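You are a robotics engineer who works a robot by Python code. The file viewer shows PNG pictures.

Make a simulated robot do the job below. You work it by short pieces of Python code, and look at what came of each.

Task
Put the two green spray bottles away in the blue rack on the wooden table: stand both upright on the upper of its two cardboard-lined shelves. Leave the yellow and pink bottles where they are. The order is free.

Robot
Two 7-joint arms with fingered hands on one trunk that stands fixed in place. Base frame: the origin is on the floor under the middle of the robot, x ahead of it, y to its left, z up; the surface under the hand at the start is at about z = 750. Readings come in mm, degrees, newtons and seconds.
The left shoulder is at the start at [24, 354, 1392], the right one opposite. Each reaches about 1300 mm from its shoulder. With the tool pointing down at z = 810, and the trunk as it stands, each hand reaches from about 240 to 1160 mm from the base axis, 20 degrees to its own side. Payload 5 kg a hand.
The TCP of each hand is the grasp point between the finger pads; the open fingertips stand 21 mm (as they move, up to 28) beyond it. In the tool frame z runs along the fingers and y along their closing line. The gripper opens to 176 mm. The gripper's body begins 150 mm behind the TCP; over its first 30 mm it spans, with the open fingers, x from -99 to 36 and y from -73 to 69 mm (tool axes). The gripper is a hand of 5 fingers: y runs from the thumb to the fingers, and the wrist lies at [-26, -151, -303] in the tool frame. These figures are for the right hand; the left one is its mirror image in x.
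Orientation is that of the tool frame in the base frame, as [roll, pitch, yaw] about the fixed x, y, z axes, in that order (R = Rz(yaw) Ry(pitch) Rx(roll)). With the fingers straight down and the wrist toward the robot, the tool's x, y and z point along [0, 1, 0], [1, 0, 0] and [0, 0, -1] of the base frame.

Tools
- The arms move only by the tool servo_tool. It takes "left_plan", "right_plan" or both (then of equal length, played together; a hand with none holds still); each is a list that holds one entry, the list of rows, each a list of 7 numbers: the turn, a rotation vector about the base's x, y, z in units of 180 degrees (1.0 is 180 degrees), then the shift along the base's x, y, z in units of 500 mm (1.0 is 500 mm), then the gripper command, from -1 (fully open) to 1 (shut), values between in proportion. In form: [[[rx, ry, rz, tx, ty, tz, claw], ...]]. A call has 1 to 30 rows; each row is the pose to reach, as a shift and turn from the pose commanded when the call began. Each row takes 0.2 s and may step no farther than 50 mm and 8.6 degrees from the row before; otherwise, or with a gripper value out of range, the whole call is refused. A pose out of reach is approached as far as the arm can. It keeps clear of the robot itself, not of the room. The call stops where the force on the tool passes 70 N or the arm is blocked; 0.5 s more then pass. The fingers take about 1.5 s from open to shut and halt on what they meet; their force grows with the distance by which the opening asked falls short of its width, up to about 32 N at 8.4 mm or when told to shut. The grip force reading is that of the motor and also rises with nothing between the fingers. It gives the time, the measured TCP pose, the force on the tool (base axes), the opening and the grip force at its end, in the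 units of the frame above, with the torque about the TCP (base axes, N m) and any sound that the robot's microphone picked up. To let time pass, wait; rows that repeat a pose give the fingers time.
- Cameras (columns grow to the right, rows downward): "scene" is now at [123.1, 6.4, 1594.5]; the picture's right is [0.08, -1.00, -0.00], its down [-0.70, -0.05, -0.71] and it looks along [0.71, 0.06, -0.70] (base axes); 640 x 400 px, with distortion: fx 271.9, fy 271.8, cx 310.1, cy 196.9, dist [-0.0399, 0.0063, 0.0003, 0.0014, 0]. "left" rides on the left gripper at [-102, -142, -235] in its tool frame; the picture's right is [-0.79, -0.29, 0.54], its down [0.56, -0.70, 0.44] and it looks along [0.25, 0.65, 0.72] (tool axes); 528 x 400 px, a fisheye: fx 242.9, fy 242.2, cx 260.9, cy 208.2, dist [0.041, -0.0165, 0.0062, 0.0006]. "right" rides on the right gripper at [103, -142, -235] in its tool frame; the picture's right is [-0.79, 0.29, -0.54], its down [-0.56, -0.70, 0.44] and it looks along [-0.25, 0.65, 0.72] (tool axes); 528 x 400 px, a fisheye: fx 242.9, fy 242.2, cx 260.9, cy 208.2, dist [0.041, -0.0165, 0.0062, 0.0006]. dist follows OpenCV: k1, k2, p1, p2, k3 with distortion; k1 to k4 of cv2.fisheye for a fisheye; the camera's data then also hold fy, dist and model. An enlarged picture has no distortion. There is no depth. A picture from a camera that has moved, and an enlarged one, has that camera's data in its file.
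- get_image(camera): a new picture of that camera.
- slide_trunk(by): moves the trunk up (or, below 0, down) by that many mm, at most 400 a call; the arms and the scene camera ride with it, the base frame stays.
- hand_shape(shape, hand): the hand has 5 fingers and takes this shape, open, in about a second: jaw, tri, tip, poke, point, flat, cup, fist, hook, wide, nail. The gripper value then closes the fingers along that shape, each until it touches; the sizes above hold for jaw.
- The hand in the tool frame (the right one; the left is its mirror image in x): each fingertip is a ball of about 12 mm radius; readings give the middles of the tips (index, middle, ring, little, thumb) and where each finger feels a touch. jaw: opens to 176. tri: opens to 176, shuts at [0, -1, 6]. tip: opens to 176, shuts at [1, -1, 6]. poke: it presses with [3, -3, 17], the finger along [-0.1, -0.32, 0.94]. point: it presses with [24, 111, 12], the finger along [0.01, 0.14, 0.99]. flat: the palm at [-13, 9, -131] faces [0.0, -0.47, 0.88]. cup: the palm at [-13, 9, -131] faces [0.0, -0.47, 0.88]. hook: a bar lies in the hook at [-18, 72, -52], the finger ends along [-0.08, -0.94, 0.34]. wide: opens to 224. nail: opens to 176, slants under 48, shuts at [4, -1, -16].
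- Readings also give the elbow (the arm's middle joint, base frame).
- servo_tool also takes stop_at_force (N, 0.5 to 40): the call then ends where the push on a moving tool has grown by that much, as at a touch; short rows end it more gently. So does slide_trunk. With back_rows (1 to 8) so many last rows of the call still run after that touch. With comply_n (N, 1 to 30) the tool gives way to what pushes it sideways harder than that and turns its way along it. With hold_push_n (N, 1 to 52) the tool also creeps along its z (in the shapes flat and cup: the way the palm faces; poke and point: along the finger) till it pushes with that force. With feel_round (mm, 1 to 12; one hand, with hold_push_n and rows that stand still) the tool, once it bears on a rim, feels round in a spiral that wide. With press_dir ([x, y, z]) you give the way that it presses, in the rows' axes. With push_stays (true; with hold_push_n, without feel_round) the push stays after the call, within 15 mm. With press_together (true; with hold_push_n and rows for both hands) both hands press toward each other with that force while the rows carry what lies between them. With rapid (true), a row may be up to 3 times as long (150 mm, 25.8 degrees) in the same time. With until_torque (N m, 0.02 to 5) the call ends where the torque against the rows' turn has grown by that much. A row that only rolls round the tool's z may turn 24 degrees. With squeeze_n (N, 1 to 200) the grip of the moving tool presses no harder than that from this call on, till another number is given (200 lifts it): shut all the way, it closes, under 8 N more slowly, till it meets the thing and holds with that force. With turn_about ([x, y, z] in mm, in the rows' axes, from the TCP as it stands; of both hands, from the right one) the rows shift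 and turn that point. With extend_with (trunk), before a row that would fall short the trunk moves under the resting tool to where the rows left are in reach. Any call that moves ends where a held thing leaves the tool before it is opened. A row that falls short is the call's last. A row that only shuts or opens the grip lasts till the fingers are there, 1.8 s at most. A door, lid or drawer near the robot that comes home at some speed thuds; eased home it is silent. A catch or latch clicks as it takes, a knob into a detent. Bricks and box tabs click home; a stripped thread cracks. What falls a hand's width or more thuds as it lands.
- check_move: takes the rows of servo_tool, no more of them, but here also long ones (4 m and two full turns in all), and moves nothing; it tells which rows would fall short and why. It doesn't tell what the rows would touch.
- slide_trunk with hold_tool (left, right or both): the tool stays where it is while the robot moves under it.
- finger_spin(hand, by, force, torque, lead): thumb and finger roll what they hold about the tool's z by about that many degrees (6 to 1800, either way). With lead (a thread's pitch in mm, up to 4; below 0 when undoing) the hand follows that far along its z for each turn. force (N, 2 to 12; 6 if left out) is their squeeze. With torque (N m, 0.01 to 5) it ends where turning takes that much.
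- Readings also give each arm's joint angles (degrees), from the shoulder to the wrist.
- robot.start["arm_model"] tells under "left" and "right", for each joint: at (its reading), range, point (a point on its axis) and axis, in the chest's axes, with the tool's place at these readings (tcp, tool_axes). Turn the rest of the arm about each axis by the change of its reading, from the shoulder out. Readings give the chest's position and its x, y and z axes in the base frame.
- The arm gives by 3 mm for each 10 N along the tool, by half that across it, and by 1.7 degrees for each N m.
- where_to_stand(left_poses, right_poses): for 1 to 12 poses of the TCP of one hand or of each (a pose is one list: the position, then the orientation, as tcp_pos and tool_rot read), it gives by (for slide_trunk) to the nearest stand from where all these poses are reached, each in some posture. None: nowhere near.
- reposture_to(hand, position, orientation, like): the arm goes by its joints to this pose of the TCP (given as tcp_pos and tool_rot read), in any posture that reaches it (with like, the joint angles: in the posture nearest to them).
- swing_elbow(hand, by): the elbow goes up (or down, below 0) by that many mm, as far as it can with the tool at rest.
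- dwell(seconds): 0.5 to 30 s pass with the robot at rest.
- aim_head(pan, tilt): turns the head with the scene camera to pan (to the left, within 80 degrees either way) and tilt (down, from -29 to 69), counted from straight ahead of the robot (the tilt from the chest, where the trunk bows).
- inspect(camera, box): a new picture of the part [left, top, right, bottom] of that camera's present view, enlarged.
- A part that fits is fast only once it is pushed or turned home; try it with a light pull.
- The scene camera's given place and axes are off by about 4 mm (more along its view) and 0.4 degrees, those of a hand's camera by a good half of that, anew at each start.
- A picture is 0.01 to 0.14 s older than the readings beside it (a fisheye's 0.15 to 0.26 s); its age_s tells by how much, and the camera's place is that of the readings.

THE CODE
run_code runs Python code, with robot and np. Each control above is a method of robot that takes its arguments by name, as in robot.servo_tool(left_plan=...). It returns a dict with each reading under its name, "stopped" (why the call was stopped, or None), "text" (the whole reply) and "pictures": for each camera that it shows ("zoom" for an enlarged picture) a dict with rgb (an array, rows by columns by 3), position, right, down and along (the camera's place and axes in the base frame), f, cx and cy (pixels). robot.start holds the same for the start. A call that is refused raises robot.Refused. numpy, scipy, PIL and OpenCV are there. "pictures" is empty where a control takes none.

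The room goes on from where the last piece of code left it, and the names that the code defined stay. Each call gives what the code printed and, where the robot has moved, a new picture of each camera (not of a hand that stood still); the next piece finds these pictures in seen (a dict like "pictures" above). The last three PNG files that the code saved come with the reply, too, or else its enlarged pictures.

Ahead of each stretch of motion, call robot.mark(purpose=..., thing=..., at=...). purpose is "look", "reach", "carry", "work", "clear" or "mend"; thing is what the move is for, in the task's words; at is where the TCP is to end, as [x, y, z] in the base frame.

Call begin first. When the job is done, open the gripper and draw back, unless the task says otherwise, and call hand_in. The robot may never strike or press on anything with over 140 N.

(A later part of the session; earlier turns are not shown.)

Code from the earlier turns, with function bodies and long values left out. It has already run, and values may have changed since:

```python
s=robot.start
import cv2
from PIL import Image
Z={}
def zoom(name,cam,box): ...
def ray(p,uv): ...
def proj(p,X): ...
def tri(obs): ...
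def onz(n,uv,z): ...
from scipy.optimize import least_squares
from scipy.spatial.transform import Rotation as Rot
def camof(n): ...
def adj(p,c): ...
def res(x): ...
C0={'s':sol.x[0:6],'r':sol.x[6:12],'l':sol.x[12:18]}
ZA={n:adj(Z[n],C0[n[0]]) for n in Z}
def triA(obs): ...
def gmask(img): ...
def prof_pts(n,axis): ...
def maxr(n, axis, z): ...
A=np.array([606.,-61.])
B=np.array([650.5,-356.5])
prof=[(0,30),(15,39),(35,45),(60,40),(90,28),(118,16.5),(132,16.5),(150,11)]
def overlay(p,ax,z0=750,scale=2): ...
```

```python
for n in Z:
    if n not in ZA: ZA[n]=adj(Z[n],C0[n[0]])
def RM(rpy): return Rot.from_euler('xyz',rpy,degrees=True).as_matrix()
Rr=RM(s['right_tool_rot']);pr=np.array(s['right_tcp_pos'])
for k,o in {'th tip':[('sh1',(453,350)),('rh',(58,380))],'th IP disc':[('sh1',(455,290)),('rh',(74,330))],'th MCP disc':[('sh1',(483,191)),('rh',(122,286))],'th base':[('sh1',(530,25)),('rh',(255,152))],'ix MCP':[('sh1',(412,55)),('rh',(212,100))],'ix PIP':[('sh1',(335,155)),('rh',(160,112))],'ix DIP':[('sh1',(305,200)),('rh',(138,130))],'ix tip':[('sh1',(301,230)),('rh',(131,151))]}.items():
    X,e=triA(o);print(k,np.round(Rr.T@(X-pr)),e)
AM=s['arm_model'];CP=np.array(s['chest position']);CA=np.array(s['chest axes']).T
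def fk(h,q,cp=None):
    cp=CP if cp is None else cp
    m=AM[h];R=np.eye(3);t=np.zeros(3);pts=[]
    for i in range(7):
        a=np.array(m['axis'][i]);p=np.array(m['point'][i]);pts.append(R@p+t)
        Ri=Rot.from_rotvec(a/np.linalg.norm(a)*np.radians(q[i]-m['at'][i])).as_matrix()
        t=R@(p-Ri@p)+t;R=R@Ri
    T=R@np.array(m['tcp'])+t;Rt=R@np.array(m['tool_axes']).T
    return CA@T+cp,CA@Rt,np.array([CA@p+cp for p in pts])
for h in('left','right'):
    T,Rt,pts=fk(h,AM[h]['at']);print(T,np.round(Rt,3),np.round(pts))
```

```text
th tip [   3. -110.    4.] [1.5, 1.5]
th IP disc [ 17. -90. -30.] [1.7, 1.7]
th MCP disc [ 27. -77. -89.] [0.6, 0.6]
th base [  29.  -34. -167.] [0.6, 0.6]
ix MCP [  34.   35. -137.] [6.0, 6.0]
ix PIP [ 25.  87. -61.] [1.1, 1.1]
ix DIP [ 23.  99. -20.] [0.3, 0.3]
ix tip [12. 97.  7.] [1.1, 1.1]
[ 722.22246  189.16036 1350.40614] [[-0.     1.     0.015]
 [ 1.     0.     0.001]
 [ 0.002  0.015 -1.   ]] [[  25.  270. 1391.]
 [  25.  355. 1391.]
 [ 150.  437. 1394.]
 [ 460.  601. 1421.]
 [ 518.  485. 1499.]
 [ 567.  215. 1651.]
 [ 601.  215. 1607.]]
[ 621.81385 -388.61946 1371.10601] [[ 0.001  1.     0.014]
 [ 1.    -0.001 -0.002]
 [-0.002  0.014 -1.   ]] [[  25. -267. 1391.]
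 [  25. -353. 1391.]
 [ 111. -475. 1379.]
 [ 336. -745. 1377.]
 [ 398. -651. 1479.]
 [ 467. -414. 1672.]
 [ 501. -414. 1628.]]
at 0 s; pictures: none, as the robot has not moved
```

```python
def Rg(h,yaw,pitch):
    # side grasp: index finger on top, tool z at yaw, pitched down
    y,p=np.radians([yaw,pitch])
    z=np.array([np.cos(y)*np.cos(p),np.sin(y)*np.cos(p),-np.sin(p)])
    yy=np.array([np.sin(y),-np.cos(y),0])*(1 if h=='right' else -1)
    return np.c_[np.cross(yy,z),yy,z]
OFF={h:(fk(h,AM[h]['at'])[1].T@(np.array(s[h+'_tcp_pos'])-fk(h,AM[h]['at'])[0])) for h in('left','right')}
def ik(h,T,R,q0,cp=None,w=0.02):
    lo,hi=np.array(AM[h]['range']).T
    def f(q):
        t,r,_=fk(h,q,cp)
        return np.r_[t+r@OFF[h]*.5-T,300*Rot.from_matrix(r@R.T).as_rotvec(),w*(q-q0)]
    o=least_squares(f,np.clip(q0,lo+2.1,hi-2.1),bounds=(lo+2,hi-2))
    return o.x,np.linalg.norm(o.fun[:6])
def path_ik(h,T0,R0,T1,R1,q,n=12,cp=None):
    rv=Rot.from_matrix(R1@R0.T).as_rotvec();worst=0
    for i in range(1,n+1):
        q,e=ik(h,T0+(T1-T0)*i/n,Rot.from_rotvec(rv*i/n).as_matrix()@R0,q,cp);worst=max(worst,e)
    return q,e,worst
def rows_to(T0,R0,poses,claw):
    return [[*(Rot.from_matrix(R@R0.T).as_rotvec()/np.pi),*((np.array(T)-T0)/500),claw] for T,R in poses]
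np.set_printoptions(suppress=True,linewidth=160)
for h,ax,yaws in(('right',B,(30,45,58)),('right',A,(0,15,30)),('left',A,(0,-15,-30,-45,-60))):
    T0=np.array(s[h+'_tcp_pos']);R0=RM(s[h+'_tool_rot'])
    for yaw in yaws:
        for pitch in(15,35):
            T=np.r_[ax,878];R=Rg(h,yaw,pitch)
            q,e,w=path_ik(h,T0,R0,T,R,np.array(AM[h]['at']))
            pts=fk(h,q)[2]
            print(h,ax,yaw,pitch,np.round(q),round(e,1),round(w,1),'elbow',np.round(pts[3]),'wrist',np.round(pts[5]))
```

```text
right [ 650.5 -356.5] 30 15 [ -21.  -21.   17.  121. -146.   23. -147.] 0.0 13.2 elbow [-116. -185.  940.] wrist [ 308. -369.  933.]
right [ 650.5 -356.5] 30 35 [  96.   31. -145.  130. -162.   95.   28.] 70.5 70.5 elbow [ 465. -591. 1401.] wrist [ 377. -268. 1082.]
right [ 650.5 -356.5] 45 15 [ -23.   17.    2.  118. -162.   15. -101.] 0.0 0.0 elbow [-137. -500.  940.] wrist [ 323. -457.  933.]
right [ 650.5 -356.5] 45 35 [ -15.   -7.   15.  128. -160.   52. -136.] 0.0 1.0 elbow [ -75. -302.  902.] wrist [ 349. -431. 1033.]
right [ 650.5 -356.5] 58 15 [ -20.   41.   -9.  113. -162.    5.  -83.] 0.0 0.0 elbow [ -75. -675. 1021.] wrist [ 354. -528.  933.]
right [ 650.5 -356.5] 58 35 [ -16.   43.   -8.  124. -162.   34.  -91.] 0.0 0.0 elbow [ -46. -690. 1027.] wrist [ 374. -497. 1033.]
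right [606. -61.] 0 15 [  86.  -21. -145.   99. -121.  113.   73.] 25.8 42.0 elbow [ 478. -154. 1318.] wrist [315.  82. 956.]
right [606. -61.] 0 35 [  86.  -12. -132.  103. -121.  113.   55.] 0.0 11.5 elbow [ 503. -219. 1327.] wrist [ 340.   99. 1033.]
right [606. -61.] 15 15 [  87.  -17. -145.  108. -135.  113.   69.] 32.1 47.1 elbow [ 493. -190. 1325.] wrist [290.  27. 971.]
right [606. -61.] 15 35 [  86.   -6. -134.  113. -138.  113.   47.] 0.0 17.1 elbow [ 514. -275. 1319.] wrist [ 308.   25. 1033.]
right [606. -61.] 30 15 [  84.   -4. -145.  116. -162.  113.   55.] 35.9 43.0 elbow [ 513. -295. 1298.] wrist [286. -61. 971.]
right [606. -61.] 30 35 [  81.    6. -133.  121. -162.  112.   31.] 0.0 18.3 elbow [ 513. -379. 1281.] wrist [ 296.  -55. 1033.]
left [606. -61.] 0 15 [  15.  -12.  -71.   79.  -69. -111.  170.] 0.0 61.7 elbow [156. 217. 928.] wrist [ 302. -221.  932.]
left [606. -61.] 0 35 [  14.  -16.  -62.   87.  -63. -113.  149.] 0.0 102.4 elbow [144. 186. 935.] wrist [ 339. -221. 1033.]
left [606. -61.] -15 15 [  23.    0.  -84.   93.  -57. -108.  170.] 0.0 0.0 elbow [217. 322. 929.] wrist [ 271. -137.  932.]
left [606. -61.] -15 35 [  21.   -3.  -73.   99.  -48. -112.  148.] 0.0 51.9 elbow [205. 292. 928.] wrist [ 306. -147. 1033.]
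left [606. -61.] -30 15 [ 27.  11. -89. 103. -52. -98. 170.] 0.0 0.0 elbow [245. 414. 945.] wrist [262. -48. 932.]
left [606. -61.] -30 35 [  42.    8.  -94.  109.  -22. -113.  162.] 0.0 0.0 elbow [ 349.  392. 1011.] wrist [ 294.  -66. 1033.]
left [606. -61.] -45 15 [ 25.  21. -84. 110. -52. -79. 167.] 0.0 0.0 elbow [221. 499. 953.] wrist [277.  41. 932.]
left [606. -61.] -45 35 [ 38.  18. -89. 117. -25. -95. 152.] 0.0 0.0 elbow [ 319.  476. 1004.] wrist [ 303.   15. 1033.]
left [606. -61.] -60 15 [ 13.  27. -67. 113. -50. -49. 156.] 0.0 0.0 elbow [138. 549. 943.] wrist [315. 122. 932.]
left [606. -61.] -60 35 [ 32.  27. -80. 120. -23. -74. 139.] 0.0 0.0 elbow [271. 547. 999.] wrist [ 333.   90. 1033.]
at 0 s; pictures: none, as the robot has not moved
```

```python
def seq(h,ax,yaw,pitch,place,pyaw,back):
    R=Rg(h,yaw,pitch);G=np.r_[ax,878];Rp=Rg(h,pyaw,pitch);Pp=np.r_[place,1090+128]
    return [(G-R[:,2]*110+[0,0,20],R),(G,R),(G+[back[0],back[1],60],R),(np.array([690,place[1]*.5+ax[1]*.5,1150]),Rg(h,(yaw+pyaw)/2,pitch)),(np.array([790,place[1]-40*np.sign(pyaw),1255]),Rp),(Pp+[0,0,30],Rp),(Pp,Rp),(Pp-Rp[:,2]*170,Rp)]
for h,args in(('right',(B,45,20,(965,-125),28,(-30,-25))),('right',(B,50,25,(965,-125),30,(-30,-25))),('left',(A,-15,20,(965,15),-25,(-10,0))),('left',(A,-22,20,(965,15),-25,(-10,0)))):
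    T0=np.array(s[h+'_tcp_pos']);R0=RM(s[h+'_tool_rot'])
    r=robot.check_move(**{h+'_plan':[rows_to(T0,R0,seq(h,*args),0)]})
    print(h,args,r['text']);print({k:v for k,v in r.items() if k not in('text','pictures')})
```

```text
right (array([ 650.5, -356.5]), 45, 20, (965, -125), 28, (-30, -25)) right hand would fall short: row 4, 5, 6, 7, 8 (row 4: the arm would meet the robot's body; short by 131.0 mm and 4.0 degrees; another posture of the arm reaches the last pose; with extend_with the robot looks for a place from which the rows are in reach)
right fingertips at the last pose, as now bent (base frame): [[878.0, -283.0, 1285.0], [869.0, -287.0, 1256.0], [855.0, -296.0, 1232.0], [819.0, -312.0, 1217.0], [778.0, -108.0, 1275.0]]
{'stopped': None, 'right hand would fall short': "row 4, 5, 6, 7, 8 (row 4: the arm would meet the robot's body; short by 131.0 mm and 4.0 degrees; another posture of the arm reaches the last pose; with extend_with the robot looks for a place from which the rows are in reach)", 'right fingertips at the last pose, as now bent (base frame)': [[878.0, -283.0, 1285.0], [869.0, -287.0, 1256.0], [855.0, -296.0, 1232.0], [819.0, -312.0, 1217.0], [778.0, -108.0, 1275.0]]}
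right (array([ 650.5, -356.5]), 50, 25, (965, -125), 30, (-30, -25)) right hand would fall short: row 4, 5, 6, 7, 8 (row 4: the arm would meet the robot's body; short by 120.0 mm and 5.0 degrees; another posture of the arm reaches the last pose; with extend_with the robot looks for a place from which the rows are in reach)
right fingertips at the last pose, as now bent (base frame): [[889.0, -283.0, 1298.0], [878.0, -288.0, 1270.0], [863.0, -299.0, 1247.0], [826.0, -316.0, 1236.0], [783.0, -112.0, 1288.0]]
{'stopped': None, 'right hand would fall short': "row 4, 5, 6, 7, 8 (row 4: the arm would meet the robot's body; short by 120.0 mm and 5.0 degrees; another posture of the arm reaches the last pose; with extend_with the robot looks for a place from which the rows are in reach)", 'right fingertips at the last pose, as now bent (base frame)': [[889.0, -283.0, 1298.0], [878.0, -288.0, 1270.0], [863.0, -299.0, 1247.0], [826.0, -316.0, 1236.0], [783.0, -112.0, 1288.0]]}
left (array([606., -61.]), -15, 20, (965, 15), -25, (-10, 0)) left hand would fall short: row 1, 2, 3, 4, 5 (row 1: joint 6, 7 at its end (1 is at the shoulder); short by 210.0 mm and 40.0 degrees; another posture of the arm reaches the last pose; with extend_with the robot looks for a place from which the rows are in reach)
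left fingertips at the last pose, as now bent (base frame): [[869.0, 170.0, 1286.0], [860.0, 174.0, 1257.0], [846.0, 181.0, 1232.0], [809.0, 195.0, 1218.0], [779.0, -10.0, 1276.0]]
{'stopped': None, 'left hand would fall short': 'row 1, 2, 3, 4, 5 (row 1: joint 6, 7 at its end (1 is at the shoulder); short by 210.0 mm and 40.0 degrees; another posture of the arm reaches the last pose; with extend_with the robot looks for a place from which the rows are in reach)', 'left fingertips at the last pose, as now bent (base frame)': [[869.0, 170.0, 1286.0], [860.0, 174.0, 1257.0], [846.0, 181.0, 1232.0], [809.0, 195.0, 1218.0], [779.0, -10.0, 1276.0]]}
left (array([606., -61.]), -22, 20, (965, 15), -25, (-10, 0)) left hand would fall short: row 1, 2, 3, 4, 5 (row 1: joint 6, 7 at its end (1 is at the shoulder); short by 182.0 mm and 34.0 degrees; another posture of the arm reaches the last pose; with extend_with the robot looks for a place from which the rows are in reach)
left fingertips at the last pose, as now bent (base frame): [[869.0, 170.0, 1286.0], [860.0, 174.0, 1257.0], [846.0, 181.0, 1232.0], [809.0, 195.0, 1218.0], [779.0, -10.0, 1276.0]]
{'stopped': None, 'left hand would fall short': 'row 1, 2, 3, 4, 5 (row 1: joint 6, 7 at its end (1 is at the shoulder); short by 182.0 mm and 34.0 degrees; another posture of the arm reaches the last pose; with extend_with the robot looks for a place from which the rows are in reach)', 'left fingertips at the last pose, as now bent (base frame)': [[869.0, 170.0, 1286.0], [860.0, 174.0, 1257.0], [846.0, 181.0, 1232.0], [809.0, 195.0, 1218.0], [779.0, -10.0, 1276.0]]}
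at 0 s; pictures: scene
```

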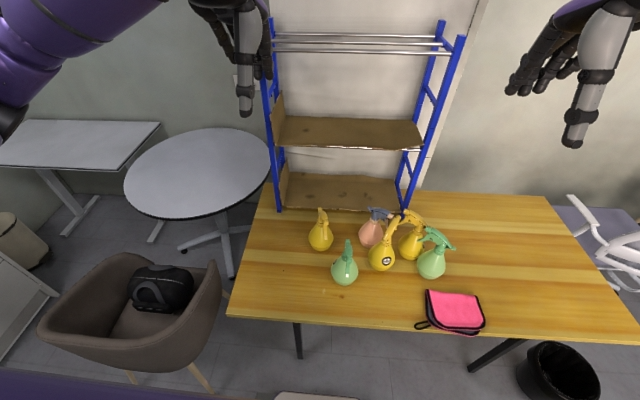

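```python
def chk(h,poses,cur=None):
    cur=cur or s
    T0=np.array(cur[h+'_tcp_pos']);R0=RM(cur[h+'_tool_rot'])
    r=robot.check_move(**{h+'_plan':[rows_to(T0,R0,poses,0)]})
    return r['text'].split('\n')[0].replace('; with extend_with the robot looks for a place from which the rows are in reach','')
for yaw in(35,45,58):
  for pitch in(20,30):
    for pyaw in (30,45):
        R=Rg('right',yaw,pitch);G=np.r_[B,878];Rp=Rg('right',pyaw,pitch);Pp=np.array([965,-125,1218.])
        po=[(G-R[:,2]*90+[0,0,30],R),(G,R),(G+[-25,-20,60],R),(np.array([660,-350,1080]),R),(np.array([760,-260,1220]),R),(np.array([820,-170,1255]),Rp),(Pp+[0,0,30],Rp),(Pp,Rp),(Pp-Rp[:,2]*170,Rp)]
        print(yaw,pitch,pyaw,chk('right',po))
for yaw in(-15,-25,-35,-45):
  for pitch in(15,25,35):
        R=Rg('left',yaw,pitch);G=np.r_[A,878];Rp=Rg('left',-30,pitch);Pp=np.array([965,15,1218.])
        po=[(np.array([600,100,1100]),Rg('left',-65,45)),(G-R[:,2]*110+[0,0,40],R),(G,R),(G+[-10,0,60],R),(np.array([660,-30,1080]),R),(np.array([760,20,1220]),Rp),(np.array([820,30,1255]),Rp),(Pp+[0,0,30],Rp),(Pp,Rp),(Pp-Rp[:,2]*170,Rp)]
        print(yaw,pitch,chk('left',po))
```

```text
35 20 30 right hand would fall short: row 1, 2, 4, 5, 6, 7, 8, 9 (row 1: joint 4 at its end (1 is at the shoulder); short by 239.0 mm and 48.0 degrees; another posture of the arm reaches the last pose)
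35 20 45 right hand would fall short: row 1, 2, 4, 5, 6, 7, 8, 9 (row 1: joint 4 at its end (1 is at the shoulder); short by 239.0 mm and 48.0 degrees; another posture of the arm reaches the last pose)
35 30 30 right hand would fall short: row 1, 2, 3, 4, 5, 6, 7, 8, 9 (row 1: joint 4 at its end (1 is at the shoulder); short by 218.0 mm and 42.0 degrees; another posture of the arm reaches the last pose)
35 30 45 right hand would fall short: row 1, 2, 3, 4, 5, 6, 7, 8 (row 1: joint 4 at its end (1 is at the shoulder); short by 218.0 mm and 42.0 degrees; another posture of the arm reaches the last pose)
45 20 30 right hand would fall short: row 5, 6, 7, 8, 9 (row 5: the arm would meet the robot's body; short by 103.0 mm and 0.0 degrees; another posture of the arm reaches the last pose)
45 20 45 right hand would fall short: row 5, 6, 7, 8, 9 (row 5: the arm would meet the robot's body; short by 103.0 mm and 0.0 degrees; another posture of the arm reaches the last pose)
45 30 30 right hand would fall short: row 5, 6, 7, 8, 9 (row 5: joint 5 at its end (1 is at the shoulder); short by 181.0 mm and 0.0 degrees; another posture of the arm reaches the last pose)
45 30 45 right hand would fall short: row 5, 6, 7, 8, 9 (row 5: joint 5 at its end (1 is at the shoulder); short by 181.0 mm and 0.0 degrees; another posture of the arm reaches the last pose)
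58 20 30 right hand would fall short: row 6, 7, 8, 9 (row 6: joint 5 at its end (1 is at the shoulder); short by 86.0 mm and 22.0 degrees; another posture of the arm reaches the last pose)
58 20 45 right hand would fall short: row 6, 7, 8, 9 (row 6: joint 5 at its end (1 is at the shoulder); short by 58.0 mm and 8.0 degrees; another posture of the arm reaches the last pose)
58 30 30 every row is in reach
58 30 45 every row is in reach
-15 15 left hand would fall short: row 1, 2 (row 1: joint 4 at its end (1 is at the shoulder); short by 6.0 mm and 1.0 degrees; another posture of the arm reaches the last pose)
-15 25 left hand would fall short: row 1, 2 (row 1: joint 4 at its end (1 is at the shoulder); short by 6.0 mm and 1.0 degrees; another posture of the arm reaches the last pose)
-15 35 left hand would fall short: row 1, 2 (row 1: joint 4 at its end (1 is at the shoulder); short by 6.0 mm and 1.0 degrees; another posture of the arm reaches the last pose)
-25 15 left hand would fall short: row 1, 2 (row 1: joint 4 at its end (1 is at the shoulder); short by 6.0 mm and 1.0 degrees; another posture of the arm reaches the last pose)
-25 25 left hand would fall short: row 1, 2 (row 1: joint 4 at its end (1 is at the shoulder); short by 6.0 mm and 1.0 degrees; another posture of the arm reaches the last pose)
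-25 35 left hand would fall short: row 1, 2 (row 1: joint 4 at its end (1 is at the shoulder); short by 6.0 mm and 1.0 degrees; another posture of the arm reaches the last pose)
-35 15 left hand would fall short: row 1, 2 (row 1: joint 4 at its end (1 is at the shoulder); short by 6.0 mm and 1.0 degrees; another posture of the arm reaches the last pose)
-35 25 left hand would fall short: row 1, 2 (row 1: joint 4 at its end (1 is at the shoulder); short by 6.0 mm and 1.0 degrees; another posture of the arm reaches the last pose)
-35 35 left hand would fall short: row 1, 2 (row 1: joint 4 at its end (1 is at the shoulder); short by 6.0 mm and 1.0 degrees; another posture of the arm reaches the last pose)
-45 15 left hand would fall short: row 1, 2 (row 1: joint 4 at its end (1 is at the shoulder); short by 6.0 mm and 1.0 degrees; another posture of the arm reaches the last pose)
-45 25 left hand would fall short: row 1, 2 (row 1: joint 4 at its end (1 is at the shoulder); short by 6.0 mm and 1.0 degrees; another posture of the arm reaches the last pose)
-45 35 left hand would fall short: row 1, 2 (row 1: joint 4 at its end (1 is at the shoulder); short by 6.0 mm and 1.0 degrees; another posture of the arm reaches the last pose)
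at 0 s; pictures: scene
```

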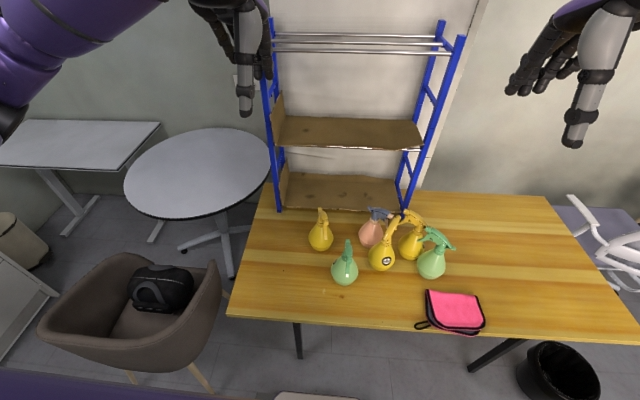

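```python
def manifold(h,T,R,n=60,seed=0):
    rng=np.random.default_rng(seed);lo,hi=np.array(AM[h]['range']).T;out=[]
    for i in range(n):
        q0=np.array([rng.uniform(-40,100),rng.uniform(0,80),rng.uniform(-110,10),110,rng.uniform(-160,160),rng.uniform(-100,100),rng.uniform(-160,160)])
        q,e=ik(h,np.array(T,float),R,q0,w=0.002)
        if e<1 and q[1]<90: out.append((fk(h,q)[2][3],q))
    return out
def show(h,T,R,sgn):
    o=[x for x in manifold(h,T,R) if x[1][5]*sgn>0];o.sort(key=lambda x:x[1][2]);last=-999
    for e,q in o:
        if q[2]-last>14: print('   elbow',np.round(e),'q',np.round(q));last=q[2]
print('R grasp');show('right',np.r_[B,878],Rg('right',55,27),1)
print('R mid');show('right',[760,-260,1220],Rg('right',45,27),1)
print('R place');show('right',[965,-125,1218],Rg('right',35,25),1)
print('L grasp');show('left',np.r_[A,878],Rg('left',-20,20),-1)
print('L mid');show('left',[740,20,1220],Rg('left',-30,20),-1)
print('L place');show('left',[965,15,1218],Rg('left',-30,20),-1)
```

```text
R grasp
   elbow [ 264. -790. 1341.] q [  86.   63. -145.  121.  134.   56.   24.]
   elbow [ 156. -818. 1261.] q [ 48.  73. -98. 121. 136.  43.   8.]
   elbow [ 132. -818. 1241.] q [ 36.  73. -84. 121. 137.  41.   4.]
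   elbow [ 105. -816. 1218.] q [ 22.  72. -68. 121. 139.  38.  -2.]
   elbow [  74. -808. 1189.] q [  9.  69. -52. 121. 143.  34.  -9.]
   elbow [ -13. -756. 1097.] q [-13.  56. -22. 121. 162.  25. -41.]
   elbow [ -82. -646.  999.] q [ -19.   36.   -4.  121. -162.   25.  -92.]
   elbow [ -95. -441.  913.] q [ -17.    9.   13.  121. -137.   41. -138.]
R mid
R place
   elbow [ 447. -431. 1647.] q [ 126.   11. -145.  105. -150.   59.   28.]
   elbow [ 466. -524. 1552.] q [ 114.   23. -127.  105. -154.   67.   10.]
   elbow [ 469. -582. 1409.] q [  94.   31. -102.  105. -162.   75.  -10.]
   elbow [ 346. -328. 1008.] q [ 37.  -1. -22. 105. 162.  75. -81.]
   elbow [ 297. -171. 1012.] q [  32.  -21.   -6.  105.  154.   67. -102.]
L grasp
   elbow [279. 353. 959.] q [  32.    4.  -91.   99.  -44. -112.  170.]
   elbow [155. 335. 908.] q [ 15.   2. -74.  99. -61. -98. 159.]
   elbow [ 27. 278. 896.] q [ -1.  -5. -58.  99. -76. -80. 152.]
   elbow [-109.  154.  952.] q [-19. -21. -40.  99. -96. -55. 150.]
L mid
   elbow [ 488.  390. 1577.] q [ 115.    7. -123.  126.   35. -101. -148.]
   elbow [ 513.  464. 1413.] q [  95.   17. -105.  126.   18. -112. -170.]
   elbow [ 444.  461. 1137.] q [  59.   16.  -73.  126.  -15. -113.  150.]
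   elbow [306. 346. 976.] q [ 32.   2. -51. 126. -37. -99. 120.]
   elbow [149. 174. 941.] q [ 13. -19. -36. 126. -50. -78.  98.]
L place
   elbow [ 498.  390. 1551.] q [ 112.    7. -128.   97.   31.  -76. -159.]
   elbow [ 508.  471. 1326.] q [ 84.  18. -92.  97.   8. -88. 170.]
   elbow [ 488.  462. 1235.] q [ 71.  16. -77.  97.  -2. -88. 157.]
   elbow [ 454.  425. 1143.] q [ 59.  12. -61.  97. -12. -87. 144.]
   elbow [ 386.  329. 1045.] q [ 44.  -0. -41.  97. -27. -80. 124.]
   elbow [ 314.  207. 1010.] q [ 34. -16. -25.  97. -38. -69. 107.]
at 0 s; pictures: none, as the robot has not moved
```

```python
def handpts(h,T,R):
    m=1 if h=='right' else -1
    P_=np.array([[11,100,6],[-48,101,0],[-75,98,-32],[0,-102,4],[12,110,-61],[20,50,-137],[-90,50,-137],[103,-142,-235],[-26,-151,-303]])*[m,1,1]
    return T+P_@R.T
R=Rg('right',55,25);G=np.r_[B,878];PG=G-R[:,2]*90+[0,0,30]
print('pre');show('right',PG,R,-1)
print('grasp');show('right',G,R,-1)
print('mid');show('right',[740,-260,1220],Rg('right',45,25),-1)
print('place');show('right',[965,-125,1218],Rg('right',35,25),-1)
q0=np.array(AM['right']['at']);q1,e=ik('right',PG,R,np.array([-20,50,-10,125,0,-25,110.]));print(q1,e)
for u in np.linspace(0,1,11):
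    T,Rt,pts=fk('right',q0+(q1-q0)*u);hp=handpts('right',T,Rt)
    print(round(u,1),np.round(T),'z',np.round(Rt[:,2],2),'max x',np.round(hp[:,0].max()),'min z',np.round(hp[:,2].min()),'elbow',np.round(pts[3]))
```

```text
pre
   elbow [  80. -848. 1343.] q [  60.   86. -110.  128.  -52.  -39. -162.]
   elbow [  71. -848. 1335.] q [  41.   86.  -90.  128.  -52.  -38. -164.]
   elbow [  56. -848. 1322.] q [  12.   85.  -60.  128.  -51.  -36. -166.]
   elbow [  43. -847. 1311.] q [  -5.   84.  -41.  128.  -50.  -34. -169.]
   elbow [ -31. -825. 1235.] q [-31.  72.  -8. 128. -37. -24. 170.]
   elbow [-123. -732. 1099.] q [-32.  49.   6. 128.  17. -19. 102.]
   elbow [-135. -496.  938.] q [-23.  15.  22. 128.  54. -44.  43.]
   elbow [   3. -255.  900.] q [ -5. -14.  42. 128.  52. -74.  18.]
grasp
   elbow [ 176. -815. 1273.] q [  57.   72. -110.  120.  -49.  -46. -165.]
   elbow [ 147. -818. 1251.] q [  43.   72.  -93.  120.  -48.  -43. -169.]
   elbow [  50. -799. 1165.] q [  1.  66. -43. 120. -39. -31. 170.]
   elbow [ -65. -691. 1032.] q [-19.  43. -10. 120.   3. -21. 109.]
   elbow [-106. -524.  938.] q [-20.  20.   6. 120.  40. -32.  54.]
   elbow [ -27. -252.  903.] q [ -9. -14.  30. 120.  49. -59.  16.]
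mid
   elbow [ 305. -730. 1563.] q [ 128.   52. -143.  139.    8.  -66. -170.]
   elbow [ 271. -787. 1350.] q [ 82.  64. -90. 139.  11. -71. 160.]
   elbow [ 254. -773. 1243.] q [ 54.  61. -59. 139.  12. -73. 145.]
   elbow [ 243. -750. 1179.] q [ 42.  56. -45. 139.  12. -75. 136.]
   elbow [ 221. -652. 1041.] q [ 25.  38. -23. 139.  11. -80. 114.]
   elbow [ 203. -462.  936.] q [ 18.  13.  -7. 139.   7. -84.  86.]
   elbow [ 205. -180.  957.] q [ 19. -21.  10. 139.   0. -87.  50.]
place
   elbow [ 447. -431. 1647.] q [ 126.   11. -145.  105.   30.  -59. -152.]
   elbow [ 464. -509. 1573.] q [ 116.   21. -131.  105.   27.  -66. -166.]
   elbow [ 469. -583. 1404.] q [  94.   31. -101.  105.   18.  -75.  170.]
   elbow [ 456. -583. 1282.] q [ 76.  31. -79. 105.  10. -79. 154.]
   elbow [ 428. -535. 1156.] q [ 58.  25. -56. 105.   0. -81. 135.]
   elbow [ 381. -426. 1047.] q [ 44.  11. -34. 105. -11. -79. 114.]
   elbow [ 297. -171. 1012.] q [ 32. -21.  -6. 105. -26. -67.  78.]
[-32.82850204  53.20723654   4.03949681 127.78739697   6.33688125 -18.41264237 115.58900258] 0.0029266172337480277
0.0 [ 622. -389. 1371.] z [ 0.01 -0.   -1.  ] max x 731.0 min z 1366.0 elbow [ 336. -745. 1377.]
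0.1 [ 600. -275. 1319.] z [-0.16  0.47 -0.87] max x 719.0 min z 1274.0 elbow [ 326. -745. 1316.]
0.2 [ 571. -188. 1313.] z [-0.27  0.83 -0.48] max x 681.0 min z 1221.0 elbow [ 305. -746. 1259.]
0.3 [ 560. -142. 1334.] z [-0.17  0.99  0.  ] max x 634.0 min z 1214.0 elbow [ 273. -747. 1207.]
0.4 [ 578. -137. 1352.] z [0.15 0.92 0.35] max x 660.0 min z 1227.0 elbow [ 231. -748. 1163.]
0.5 [ 613. -163. 1342.] z [0.54 0.74 0.41] max x 667.0 min z 1244.0 elbow [ 181. -749. 1127.]
0.6 [ 646. -206. 1296.] z [0.81 0.56 0.18] max x 708.0 min z 1137.0 elbow [ 126. -750. 1103.]
0.7 [ 662. -254. 1224.] z [ 0.85  0.49 -0.18] max x 690.0 min z 1095.0 elbow [  66. -751. 1090.]
0.8 [ 659. -303. 1139.] z [ 0.71  0.55 -0.43] max x 722.0 min z 1046.0 elbow [   5. -752. 1089.]
0.9 [ 637. -358. 1048.] z [ 0.55  0.67 -0.49] max x 730.0 min z 984.0 elbow [ -54. -753. 1100.]
1.0 [ 594. -420.  949.] z [ 0.52  0.74 -0.42] max x 682.0 min z 894.0 elbow [-110. -754. 1123.]
at 0 s; pictures: none, as the robot has not moved
```

```python
from scipy.spatial.transform import Slerp
def bez(ctrl,u):
    p=[np.array(c,float) for c in ctrl]
    while len(p)>1: p=[a+(b-a)*u for a,b in zip(p[:-1],p[1:])]
    return p[0]
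def curve(ctrl,Rs,n,ru=None,ease=True):
    # Bezier path with slerped orientation, spaced evenly with soft ends
    us=np.linspace(0,1,400);pts=np.array([bez(ctrl,u) for u in us])
    sl=Slerp(ru or np.linspace(0,1,len(Rs)),Rot.from_matrix(np.array(Rs)))
    L=np.r_[0,np.cumsum(np.linalg.norm(np.diff(pts,axis=0),axis=1))];L=L/max(L[-1],1e-9)
    w=np.ones(n)
    if ease and n>=6: w[[0,-1]]=.4;w[[1,-2]]=.75
    t=np.minimum(np.cumsum(w)/w.sum(),1)
    return [(bez(ctrl,np.interp(x,L,us)),sl(x).as_matrix()) for x in t]
T0=np.array(s['right_tcp_pos']);R0=RM(s['right_tool_rot'])
for yaw in(48,53,58,63):
  for pitch in(15,20,25,30,35):
        R=Rg('right',yaw,pitch);G=np.r_[B,878];Rp=Rg('right',35,25);Pp=np.array([965,-125,1218.]);PG=G-R[:,2]*90+[0,0,25]
        po=curve([T0,[620,-450,1150],PG-R[:,2]*50+[0,0,50],PG],[R0,R],16)
        po+=[(G,R),(G+[-25,-20,60],R),(np.array([660,-350,1080]),R),(np.array([740,-260,1220]),Rg('right',45,25)),(np.array([820,-190,1255]),Rp),(Pp+[0,0,30],Rp),(Pp,Rp),(Pp-Rp[:,2]*170,Rp)]
        print(yaw,pitch,chk('right',po))
```

```text
48 15 right hand would fall short: row 20, 21, 22, 23, 24 (row 20: joint 5 at its end (1 is at the shoulder); short by 81.0 mm and 5.0 degrees; another posture of the arm reaches the last pose)
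48 20 right hand would fall short: row 20, 21, 22, 23, 24 (row 20: joint 5 at its end (1 is at the shoulder); short by 93.0 mm and 4.0 degrees; another posture of the arm reaches the last pose)
48 25 right hand would fall short: row 20, 21, 22, 23, 24 (row 20: joint 5 at its end (1 is at the shoulder); short by 107.0 mm and 2.0 degrees; another posture of the arm reaches the last pose)
48 30 right hand would fall short: row 20, 21, 22, 23, 24 (row 20: joint 5 at its end (1 is at the shoulder); short by 123.0 mm and 4.0 degrees; another posture of the arm reaches the last pose)
48 35 right hand would fall short: row 20, 21, 22, 23, 24 (row 20: joint 5 at its end (1 is at the shoulder); short by 134.0 mm and 7.0 degrees; another posture of the arm reaches the last pose)
53 15 right hand would fall short: row 20, 21, 22, 23, 24 (row 20: joint 5 at its end (1 is at the shoulder); short by 64.0 mm and 4.0 degrees; another posture of the arm reaches the last pose)
53 20 right hand would fall short: row 20, 21, 22, 23, 24 (row 20: joint 5 at its end (1 is at the shoulder); short by 70.0 mm and 4.0 degrees; another posture of the arm reaches the last pose)
53 25 right hand would fall short: row 20, 21, 22, 23, 24 (row 20: joint 5 at its end (1 is at the shoulder); short by 74.0 mm and 3.0 degrees; another posture of the arm reaches the last pose)
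53 30 right hand would fall short: row 20, 21, 22, 23, 24 (row 20: joint 5 at its end (1 is at the shoulder); short by 75.0 mm and 4.0 degrees; another posture of the arm reaches the last pose)
53 35 right hand would fall short: row 20, 21, 22 (row 20: joint 5 at its end (1 is at the shoulder); short by 72.0 mm and 5.0 degrees; another posture of the arm reaches the last pose)
58 15 right hand would fall short: row 20, 21, 22, 23, 24 (row 20: joint 5 at its end (1 is at the shoulder); short by 50.0 mm and 4.0 degrees; another posture of the arm reaches the last pose)
58 20 right hand would fall short: row 20, 21, 22, 23, 24 (row 20: joint 5 at its end (1 is at the shoulder); short by 52.0 mm and 5.0 degrees; another posture of the arm reaches the last pose)
58 25 right hand would fall short: row 20, 21, 22, 23, 24 (row 20: joint 5 at its end (1 is at the shoulder); short by 52.0 mm and 4.0 degrees; another posture of the arm reaches the last pose)
58 30 right hand would fall short: row 20, 21, 22, 23, 24 (row 20: joint 5 at its end (1 is at the shoulder); short by 52.0 mm and 5.0 degrees; another posture of the arm reaches the last pose)
58 35 right hand would fall short: row 20, 21, 22 (row 20: joint 5 at its end (1 is at the shoulder); short by 43.0 mm and 4.0 degrees; another posture of the arm reaches the last pose)
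63 15 right hand would fall short: row 20, 21, 22, 23, 24 (row 20: joint 5 at its end (1 is at the shoulder); short by 39.0 mm and 4.0 degrees; another posture of the arm reaches the last pose)
63 20 right hand would fall short: row 20, 21, 22, 23, 24 (row 20: joint 5 at its end (1 is at the shoulder); short by 39.0 mm and 4.0 degrees; another posture of the arm reaches the last pose)
63 25 right hand would fall short: row 20, 21, 22, 23, 24 (row 20: joint 5 at its end (1 is at the shoulder); short by 39.0 mm and 4.0 degrees; another posture of the arm reaches the last pose)
63 30 right hand would fall short: row 20, 21, 22, 23, 24 (row 20: joint 5 at its end (1 is at the shoulder); short by 38.0 mm and 4.0 degrees; another posture of the arm reaches the last pose)
63 35 right hand would fall short: row 20, 21, 22, 23 (row 20: joint 5 at its end (1 is at the shoulder); short by 37.0 mm and 4.0 degrees; another posture of the arm reaches the last pose)
at 0 s; pictures: scene
```

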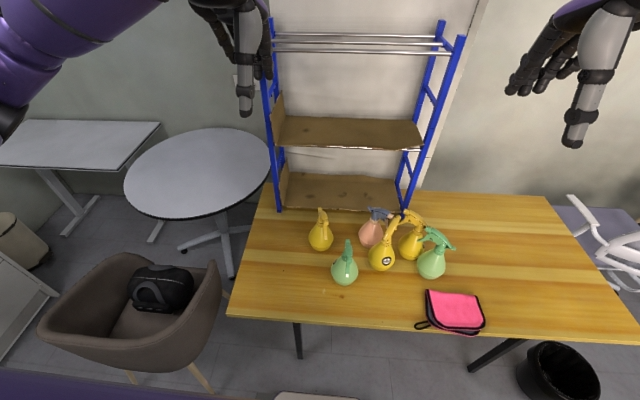

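```python
def dev(h,q0,q1):
    Ts=[fk(h,q0+(q1-q0)*u) for u in np.linspace(0,1,21)]
    a,b=Ts[0][0],Ts[-1][0];d=[]
    for T,_,_ in Ts:
        t=np.clip((T-a)@(b-a)/((b-a)@(b-a)),0,1);d.append(np.linalg.norm(T-a-t*(b-a)))
    hp=np.vstack([handpts(h,T,R) for T,R,_ in Ts])
    return max(d),np.sum(np.linalg.norm(np.diff([x[0] for x in Ts],axis=0),axis=1)),hp[:,0].max(),hp[:,2].min(),hp[:,1].max()
q0=np.array(AM['right']['at'])
for T in([600,-430,1030],[620,-430,1060],[640,-400,1100],[600,-470,1060]):
  for yaw,pitch in((50,25),(50,40),(60,30),(40,30)):
    for seed in([-20,50,-10,125,0,-25,120.],[-20,20,10,125,40,-40,60.]):
        q1,e=ik('right',np.array(T,float),Rg('right',yaw,pitch),np.array(seed))
        print(T,yaw,pitch,np.round(q1),round(e,1),np.round(dev('right',q0,q1)),np.round(fk('right',q1)[2][3]))
```

```text
[600, -430, 1030] 50 25 [-36.  55.  12. 138.   6. -30. 122.] 0.0 [268. 836. 731. 978. -83.] [-115. -768. 1147.]
[600, -430, 1030] 50 25 [-24.  22.  21. 138.  41. -47.  65.] 0.0 [ 380. 1407.  758.  978.  -21.] [-135. -551.  959.]
[600, -430, 1030] 50 40 [-30.  68.   9. 142.  15. -49. 119.] 1.5 [265. 916. 743. 996. -92.] [ -38. -817. 1213.]
[600, -430, 1030] 50 40 [-16.  28.  18. 142.  31. -67.  71.] 1.6 [ 392. 1472.  772.  996.  -21.] [ -68. -594.  962.]
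[600, -430, 1030] 60 30 [-43.  69.  19. 134.  18. -22. 117.] 0.0 [ 229.  744.  731.  984. -129.] [ -70. -822. 1243.]
[600, -430, 1030] 60 30 [-23.  33.  22. 134.  54. -48.  59.] 0.0 [ 359. 1403.  781.  984.  -47.] [-109. -639. 1002.]
[600, -430, 1030] 40 30 [-29.  54.   4. 142.  -2. -48. 127.] 10.9 [289. 922. 734. 978. -58.] [ -90. -757. 1118.]
[600, -430, 1030] 40 30 [-20.  15.  17. 142.  22. -56.  73.] 10.9 [ 400. 1442.  750.  978.    2.] [-117. -495.  932.]
[620, -430, 1060] 50 25 [-33.  59.  12. 138.  10. -33. 122.] 0.0 [ 265.  835.  732. 1008.  -88.] [ -87. -783. 1159.]
[620, -430, 1060] 50 25 [-19.  23.  21. 138.  40. -51.  68.] 0.0 [ 386. 1411.  768. 1008.  -23.] [ -98. -563.  953.]
[620, -430, 1060] 50 40 [-24.  71.   8. 142.  20. -51. 119.] 0.0 [ 266.  922.  755. 1027.  -95.] [ -10. -826. 1230.]
[620, -430, 1060] 50 40 [-10.  30.  17. 142.  32. -72.  73.] 0.0 [ 401. 1475.  782. 1027.  -24.] [ -25. -611.  964.]
[620, -430, 1060] 60 30 [-40.  71.  20. 134.  24. -24. 115.] 0.0 [ 227.  757.  734. 1014. -134.] [ -49. -829. 1254.]
[620, -430, 1060] 60 30 [-18.  35.  22. 134.  53. -52.  63.] 0.0 [ 365. 1402.  792. 1014.  -48.] [ -74. -650. 1000.]
[620, -430, 1060] 40 30 [-24.  59.   3. 142.   2. -51. 129.] 13.4 [ 284.  911.  748. 1007.  -66.] [ -52. -780. 1140.]
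[620, -430, 1060] 40 30 [-15.  18.  17. 142.  22. -61.  76.] 13.4 [ 404. 1443.  763. 1007.   -3.] [ -74. -518.  928.]
[640, -400, 1100] 50 25 [-23.  61.   6. 141.  12. -41. 124.] 0.0 [ 277.  846.  746. 1048.  -78.] [ -37. -793. 1160.]
[640, -400, 1100] 50 25 [-12.  23.  18. 141.  35. -59.  73.] 0.0 [ 407. 1417.  774. 1048.  -13.] [ -42. -556.  938.]
[640, -400, 1100] 50 40 [ -5.  74.  -6. 142.  24. -56. 122.] 6.7 [ 284.  934.  772. 1064.  -83.] [  47. -833. 1250.]
[640, -400, 1100] 50 40 [ -1.  31.  12. 142.  31. -79.  77.] 6.7 [ 422. 1482.  797. 1064.  -19.] [  43. -616.  965.]
[640, -400, 1100] 60 30 [-29.  74.  13. 136.  25. -30. 119.] 0.0 [ 236.  758.  749. 1054. -123.] [  -8. -836. 1262.]
[640, -400, 1100] 60 30 [-11.  35.  18. 136.  49. -58.  69.] 0.0 [ 384. 1395.  799. 1054.  -40.] [ -22. -649.  990.]
[640, -400, 1100] 40 30 [-11.  64.  -6. 142.   5. -56. 132.] 25.8 [ 289.  899.  767. 1042.  -61.] [  16. -799. 1164.]
[640, -400, 1100] 40 30 [ -8.  21.  12. 142.  20. -67.  80.] 25.9 [ 417. 1434.  780. 1042.    0.] [ -10. -535.  926.]
[600, -470, 1060] 50 25 [-43.  58.  23. 137.  15. -27. 119.] 0.0 [ 252.  831.  731. 1008. -107.] [-127. -784. 1185.]
[600, -470, 1060] 50 25 [-24.  26.  27. 137.  47. -48.  66.] 0.0 [ 373. 1408.  756. 1008.  -38.] [-130. -589.  977.]
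[600, -470, 1060] 50 40 [-37.  65.  23. 141.  27. -47. 109.] 0.0 [ 267.  986.  744. 1027. -104.] [ -71. -810. 1212.]
[600, -470, 1060] 50 40 [-16.  33.  24. 141.  38. -68.  72.] 0.0 [ 386. 1465.  769. 1027.  -38.] [ -65. -635.  987.]
[600, -470, 1060] 60 30 [-54.  69.  34. 133.  32. -18. 107.] 0.0 [ 222.  778.  731. 1014. -152.] [ -88. -827. 1275.]
[600, -470, 1060] 60 30 [-23.  36.  28. 133.  61. -50.  57.] 0.0 [ 357. 1428.  781. 1014.  -59.] [-105. -661. 1018.]
[600, -470, 1060] 40 30 [-36.  57.  16. 142.   6. -45. 125.] 11.2 [ 272.  914.  731. 1008.  -82.] [-105. -777. 1158.]
[600, -470, 1060] 40 30 [-20.  21.  23. 142.  29. -58.  75.] 11.2 [ 392. 1438.  748. 1008.  -19.] [-107. -546.  948.]
at 0 s; pictures: none, as the robot has not moved
```

```python
out=[]
for T in([590,-430,1030],[590,-390,1060],[600,-350,1090],[570,-440,1000],[560,-380,1040]):
  for yaw,pitch in((55,10),(55,25),(65,15),(65,25),(75,20)):
    for j7 in(120,140,160):
        h='right';lo,hi=np.array(AM[h]['range']).T;R=Rg(h,yaw,pitch)
        def f(q):
            t,r,_=fk(h,q);return np.r_[t+r@OFF[h]*.5-T,300*Rot.from_matrix(r@R.T).as_rotvec(),(q[6]-j7)]
        o=least_squares(f,[-35,65,10,132,0,-20,j7],bounds=(lo+2,hi-2))
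        if o.cost<1: out.append((dev(h,q0,o.x),T,yaw,pitch,np.round(o.x),np.round(fk(h,o.x)[2][3])))
out.sort(key=lambda x:x[0][0])
for o in out[:40]: print(np.round(o[0]),*o[1:])
```

```text
[ 139.  426.  732. 1033. -185.] [600, -350, 1090] 75 20 [-38.  80.  12. 130. -16.  -3. 160.] [   5. -846. 1309.]
[ 144.  462.  733. 1003. -201.] [590, -390, 1060] 75 20 [-44.  76.  17. 126. -19.   4. 160.] [ -30. -839. 1286.]
[ 150.  505.  734.  973. -212.] [590, -430, 1030] 75 20 [-43.  72.  16. 120. -22.  11. 160.] [ -50. -831. 1262.]
[ 152.  490.  733.  983. -188.] [560, -380, 1040] 75 20 [-47.  72.  18. 128. -24.   4. 160.] [ -58. -831. 1269.]
[ 153.  448.  731. 1038. -174.] [600, -350, 1090] 65 25 [-50.  85.  22. 138. -14. -23. 160.] [  20. -851. 1343.]
[ 155.  473.  732. 1008. -189.] [590, -390, 1060] 65 25 [-58.  79.  28. 135. -18. -15. 160.] [ -24. -847. 1324.]
[ 159.  548.  735.  943. -208.] [570, -440, 1000] 75 20 [-43.  67.  16. 119. -27.  14. 160.] [ -77. -818. 1235.]
[ 160.  503.  731.  973. -203.] [590, -430, 1030] 75 20 [-46.  75.  18. 120.  -1.  10. 140.] [ -37. -838. 1286.]
[ 161.  513.  733.  978. -198.] [590, -430, 1030] 65 25 [-56.  75.  25. 130. -21.  -9. 160.] [ -51. -840. 1302.]
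[ 162.  474.  731. 1003. -187.] [590, -390, 1060] 75 20 [-46.  77.  18. 126.   1.   4. 140.] [ -25. -842. 1296.]
[ 165.  501.  733.  988. -172.] [560, -380, 1040] 65 25 [-58.  76.  24. 137. -22. -16. 160.] [ -50. -841. 1306.]
[ 166.  539.  731.  943. -199.] [570, -440, 1000] 75 20 [-47.  72.  16. 119.  -5.  13. 140.] [ -60. -830. 1265.]
[ 167.  460.  731. 1033. -167.] [600, -350, 1090] 75 20 [-37.  80.  11. 130.   4.  -3. 140.] [   2. -845. 1302.]
[ 169.  498.  731.  983. -174.] [560, -380, 1040] 75 20 [-48.  73.  18. 128.  -3.   4. 140.] [ -53. -834. 1277.]
[ 170.  557.  734.  948. -189.] [570, -440, 1000] 65 25 [-54.  71.  22. 128. -25.  -6. 160.] [ -80. -829. 1277.]
[ 174.  526.  731.  973. -201.] [590, -430, 1030] 75 20 [-51.  78.  20. 120.  21.  11. 120.] [ -24. -844. 1309.]
[ 178.  550.  731.  943. -198.] [570, -440, 1000] 75 20 [-51.  76.  17. 119.  17.  13. 120.] [ -43. -839. 1293.]
[ 183.  524.  731. 1003. -180.] [590, -390, 1060] 75 20 [-48.  78.  19. 126.  22.   4. 120.] [ -20. -844. 1305.]
[ 185.  557.  731.  978. -172.] [590, -430, 1030] 65 25 [-52.  73.  23. 130.  -2.  -8. 140.] [ -62. -834. 1283.]
[ 186.  495.  732. 1028. -132.] [600, -350, 1090] 65 15 [-34.  71.   6. 135. -20. -13. 160.] [ -38. -826. 1238.]
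[ 187.  526.  733.  998. -148.] [590, -390, 1060] 65 15 [-41.  66.  12. 131. -23.  -6. 160.] [ -78. -813. 1222.]
[ 188.  564.  734.  968. -161.] [590, -430, 1030] 65 15 [-42.  63.  14. 125. -25.   2. 160.] [ -99. -800. 1203.]
[ 189.  566.  733.  978. -159.] [590, -430, 1030] 55 25 [-52.  74.  19. 136. -21. -24. 160.] [ -59. -835. 1285.]
[ 190.  540.  731.  983. -167.] [560, -380, 1040] 75 20 [-50.  74.  19. 128.  17.   4. 120.] [ -48. -837. 1286.]
[ 190.  543.  731. 1008. -156.] [590, -390, 1060] 65 25 [-49.  75.  21. 135.  -0. -15. 140.] [ -43. -838. 1289.]
[ 190.  586.  731.  948. -167.] [570, -440, 1000] 65 25 [-53.  69.  21. 128.  -6.  -5. 140.] [ -88. -824. 1265.]
[ 190.  540.  732. 1008. -144.] [590, -390, 1060] 55 25 [-48.  78.  15. 141. -18. -32. 160.] [ -24. -843. 1301.]
[ 195.  551.  734.  978. -136.] [560, -380, 1040] 65 15 [-44.  62.  12. 132. -27.  -5. 160.] [-109. -798. 1206.]
[ 195.  603.  735.  938. -158.] [570, -440, 1000] 65 15 [-43.  58.  14. 123. -29.   6. 160.] [-127. -781. 1180.]
[ 196.  602.  734.  948. -153.] [570, -440, 1000] 55 25 [-53.  69.  17. 134. -26. -21. 160.] [ -92. -822. 1262.]
[ 197.  542.  731. 1033. -155.] [600, -350, 1090] 75 20 [-36.  79.  11. 130.  24.  -3. 120.] [  -1. -844. 1296.]
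[ 199.  560.  731.  988. -142.] [560, -380, 1040] 65 25 [-51.  71.  20. 137.  -5. -15. 140.] [ -72. -829. 1271.]
[ 202.  549.  731. 1038. -133.] [600, -350, 1090] 65 25 [-37.  78.  12. 138.   3. -22. 140.] [  -8. -842. 1291.]
[ 205.  583.  731.  968. -149.] [590, -430, 1030] 65 15 [-42.  63.  14. 125.  -4.   2. 140.] [ -97. -802. 1207.]
[ 208.  612.  731.  938. -147.] [570, -440, 1000] 65 15 [-44.  60.  14. 123.  -8.   5. 140.] [-121. -789. 1192.]
[ 210.  644.  731.  978. -153.] [590, -430, 1030] 65 25 [-49.  70.  21. 130.  17.  -8. 120.] [ -72. -827. 1264.]
[ 211.  564.  731.  998. -131.] [590, -390, 1060] 65 15 [-40.  65.  12. 131.  -3.  -5. 140.] [ -84. -807. 1210.]
[ 212.  653.  731.  948. -152.] [570, -440, 1000] 65 25 [-51.  68.  20. 128.  13.  -5. 120.] [ -94. -819. 1254.]
[ 217.  581.  731.  978. -120.] [560, -380, 1040] 65 15 [-43.  61.  13. 132.  -8.  -4. 140.] [-115. -792. 1196.]
[ 218.  558.  731. 1028. -113.] [600, -350, 1090] 65 15 [-33.  67.   7. 135.  -2. -13. 140.] [ -53. -813. 1208.]
at 0 s; pictures: none, as the robot has not moved
```

```python
def rpy(R): return Rot.from_matrix(R).as_euler('xyz',degrees=True).tolist()
h='right';lo,hi=np.array(AM[h]['range']).T;T=np.array([590,-420,1030.]);R=Rg(h,63,25)
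def f(q):
    t,r,_=fk(h,q);return np.r_[t+r@OFF[h]*.5-T,300*Rot.from_matrix(r@R.T).as_rotvec(),(q[6]-148)]
q1=least_squares(f,[-50,73,20,132,0,-10,148],bounds=(lo+2,hi-2)).x;print(np.round(q1),np.round(dev(h,q0,q1)))
robot.mark(purpose='reach',thing='right green spray bottle',at=[650.5,-356.5,878])
r=robot.hand_shape(shape='tri',hand='right');print(r['text'])
try:
    r=robot.reposture_to(hand='right',position=T.tolist(),orientation=rpy(R),like=q1.tolist());print(r['text'])
except robot.Refused as e: print('refused',e)
cur=dict(s);cur.update({k:v for k,v in r.items() if k!='pictures'})
```

```text
[-51.  73.  20. 132. -10. -12. 148.] [ 184.  550.  731.  978. -166.]
time_s: 0.9
left_tcp_pos: [741.9, 188.2, 1340.4]
left_tool_rot: [-179.9, -0.2, 90.0]
left_contact_force: [0.5, -0.4, 0.1]
left_torque: [0.0, -0.04, -0.03]
left_width: 175.5
left_finger_force: 0.0
left_shape: jaw
left_fingertips: [[-10.7, 99.7, 5.4], [18.6, 100.6, 7.1], [48.3, 101.3, -0.4], [74.9, 98.7, -32.1], [-0.7, -100.7, 3.5]]
left_joint angles: [92.5, 33.2, -59.6, 109.1, 63.6, -106.6, 63.8]
left_elbow: [459.9, 601.2, 1423.1]
right_tcp_pos: [641.1, -390.3, 1361.9]
right_tool_rot: [-180.0, 0.4, 89.8]
right_contact_force: [0.4, 0.4, 1.0]
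right_torque: [-0.07, 0.0, 0.0]
right_width: 174.0
right_finger_force: 0.0
right_shape: tri
right_fingertips: [[14.6, 99.3, 5.8], [-15.5, 99.8, 7.2], [-44.0, -13.6, -89.7], [-64.2, -15.9, -98.7], [0.6, -100.2, 4.2]]
right_joint angles: [83.3, 54.4, -40.8, 122.5, -106.8, 110.9, -126.1]
right_elbow: [336.7, -744.0, 1377.6]
trunk travel left (down, up): [-550.0, 251.0]
chest position: [24.6, 1.3, 1390.4]
chest axes: [[0.9995, -0.0002, -0.0316], [0.0002, 1.0, 0.0], [0.0316, 0.0, 0.9995]]
head pan, tilt: [4.5, 43.7]
time_s: 11.1
left_tcp_pos: [741.8, 187.8, 1340.6]
left_tool_rot: [-179.9, -0.2, 90.0]
left_contact_force: [0.1, 0.2, 0.6]
left_torque: [0.05, -0.01, 0.0]
left_width: 175.5
left_finger_force: 0.0
left_shape: jaw
left_fingertips: [[-10.7, 99.7, 5.4], [18.6, 100.6, 7.1], [48.3, 101.3, -0.4], [74.9, 98.7, -32.1], [-0.7, -100.7, 3.5]]
left_joint angles: [92.6, 33.1, -59.5, 109.0, 63.7, -106.6, 63.8]
left_elbow: [459.9, 601.2, 1423.1]
right_tcp_pos: [591.7, -421.1, 1029.4]
right_tool_rot: [-179.8, -65.1, 62.7]
right_contact_force: [-0.1, -0.9, -0.1]
right_torque: [0.05, -0.01, -0.02]
right_width: 174.0
right_finger_force: 0.2
right_shape: tri
right_fingertips: [[15.5, 100.5, 5.9], [-15.5, 99.8, 7.2], [-44.4, -13.1, -97.4], [-64.5, -14.6, -108.1], [0.7, -101.9, 4.5]]
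right_joint angles: [-49.0, 70.4, 19.9, 132.1, -4.0, -11.9, 139.9]
right_elbow: [-73.2, -828.7, 1266.1]
trunk travel left (down, up): [-550.0, 251.0]
chest position: [24.2, -1.0, 1391.4]
chest axes: [[0.9995, -0.0001, -0.0314], [0.0001, 1.0, 0.0003], [0.0314, -0.0003, 0.9995]]
head pan, tilt: [4.5, 43.7]
at 11 s; pictures: scene, right
```

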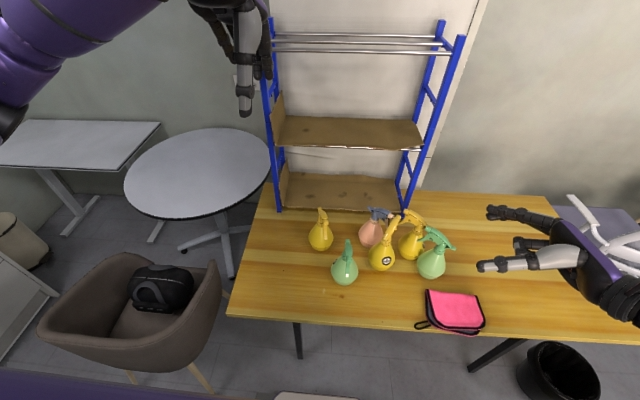

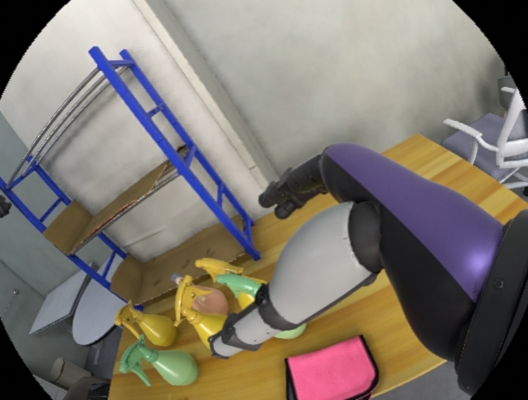

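```python
def upd(r):
    cur.update({k:v for k,v in r.items() if k!='pictures'})
def pose(h): return np.array(cur[h+'_tcp_pos'],float),RM(cur[h+'_tool_rot'])
def zoomA(name,cam,box):
    p=zoom(name,cam,box);ZA[name]=adj(p,C0['s']) if cam=='scene' else p;return ZA[name]
T0,R0=pose('right')
for yaw,pitch in((55,25),(58,22),(50,22)):
    R=Rg('right',yaw,pitch);G=np.r_[B,878];Rp=Rg('right',32,pitch);Pp=np.array([965,-125,1218.]);PG=G-R[:,2]*60
    po=curve([T0,PG-R[:,2]*60+[0,0,30],PG],[R0,R],8)
    po+=[(G,R),(G+[-25,-20,60],R),(np.array([660,-350,1080]),R),(np.array([740,-260,1220]),Rg('right',45,pitch)),(np.array([820,-190,1255]),Rp),(Pp+[0,0,30],Rp),(Pp,Rp),(Pp-Rp[:,2]*170,Rp)]
    print(yaw,pitch,chk('right',po,cur))
zoomA('s9','scene',[465,185,625,305])
zoomA('r6','right',[105,240,315,395])
zoomA('r7','right',[30,120,220,270])
```

```text
55 25 every row is in reach
58 22 every row is in reach
50 22 every row is in reach
s9 3.16 times; it has an f, cx and cy of its own (397, 640, 3) {'position': [122.3, 6.1, 1593.9], 'right': [0.078, -0.997, -0.001], 'down': [-0.699, -0.054, -0.713], 'along': [0.711, 0.057, -0.701], 'f': 859.2, 'cx': -447.2, 'cy': 39.5, 'age_s': 0.027}
r6 1.78 times; it has an f, cx and cy of its own (528, 528, 3) {'position': [387.9, -506.7, 1220.9], 'right': [-0.119, -0.863, -0.491], 'down': [-0.548, 0.469, -0.692], 'along': [0.828, 0.186, -0.529], 'f': 432.6, 'cx': 407.4, 'cy': -9.9, 'age_s': 0.199}
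r7 1.74 times; it has an f, cx and cy of its own (528, 528, 3) {'position': [387.9, -506.7, 1220.9], 'right': [-0.119, -0.863, -0.491], 'down': [-0.548, 0.469, -0.692], 'along': [0.828, 0.186, -0.529], 'f': 423.7, 'cx': 599.9, 'cy': 300.8, 'age_s': 0.199}
at 11 s; pictures: scene, s9.png, r6.png, r7.png
```

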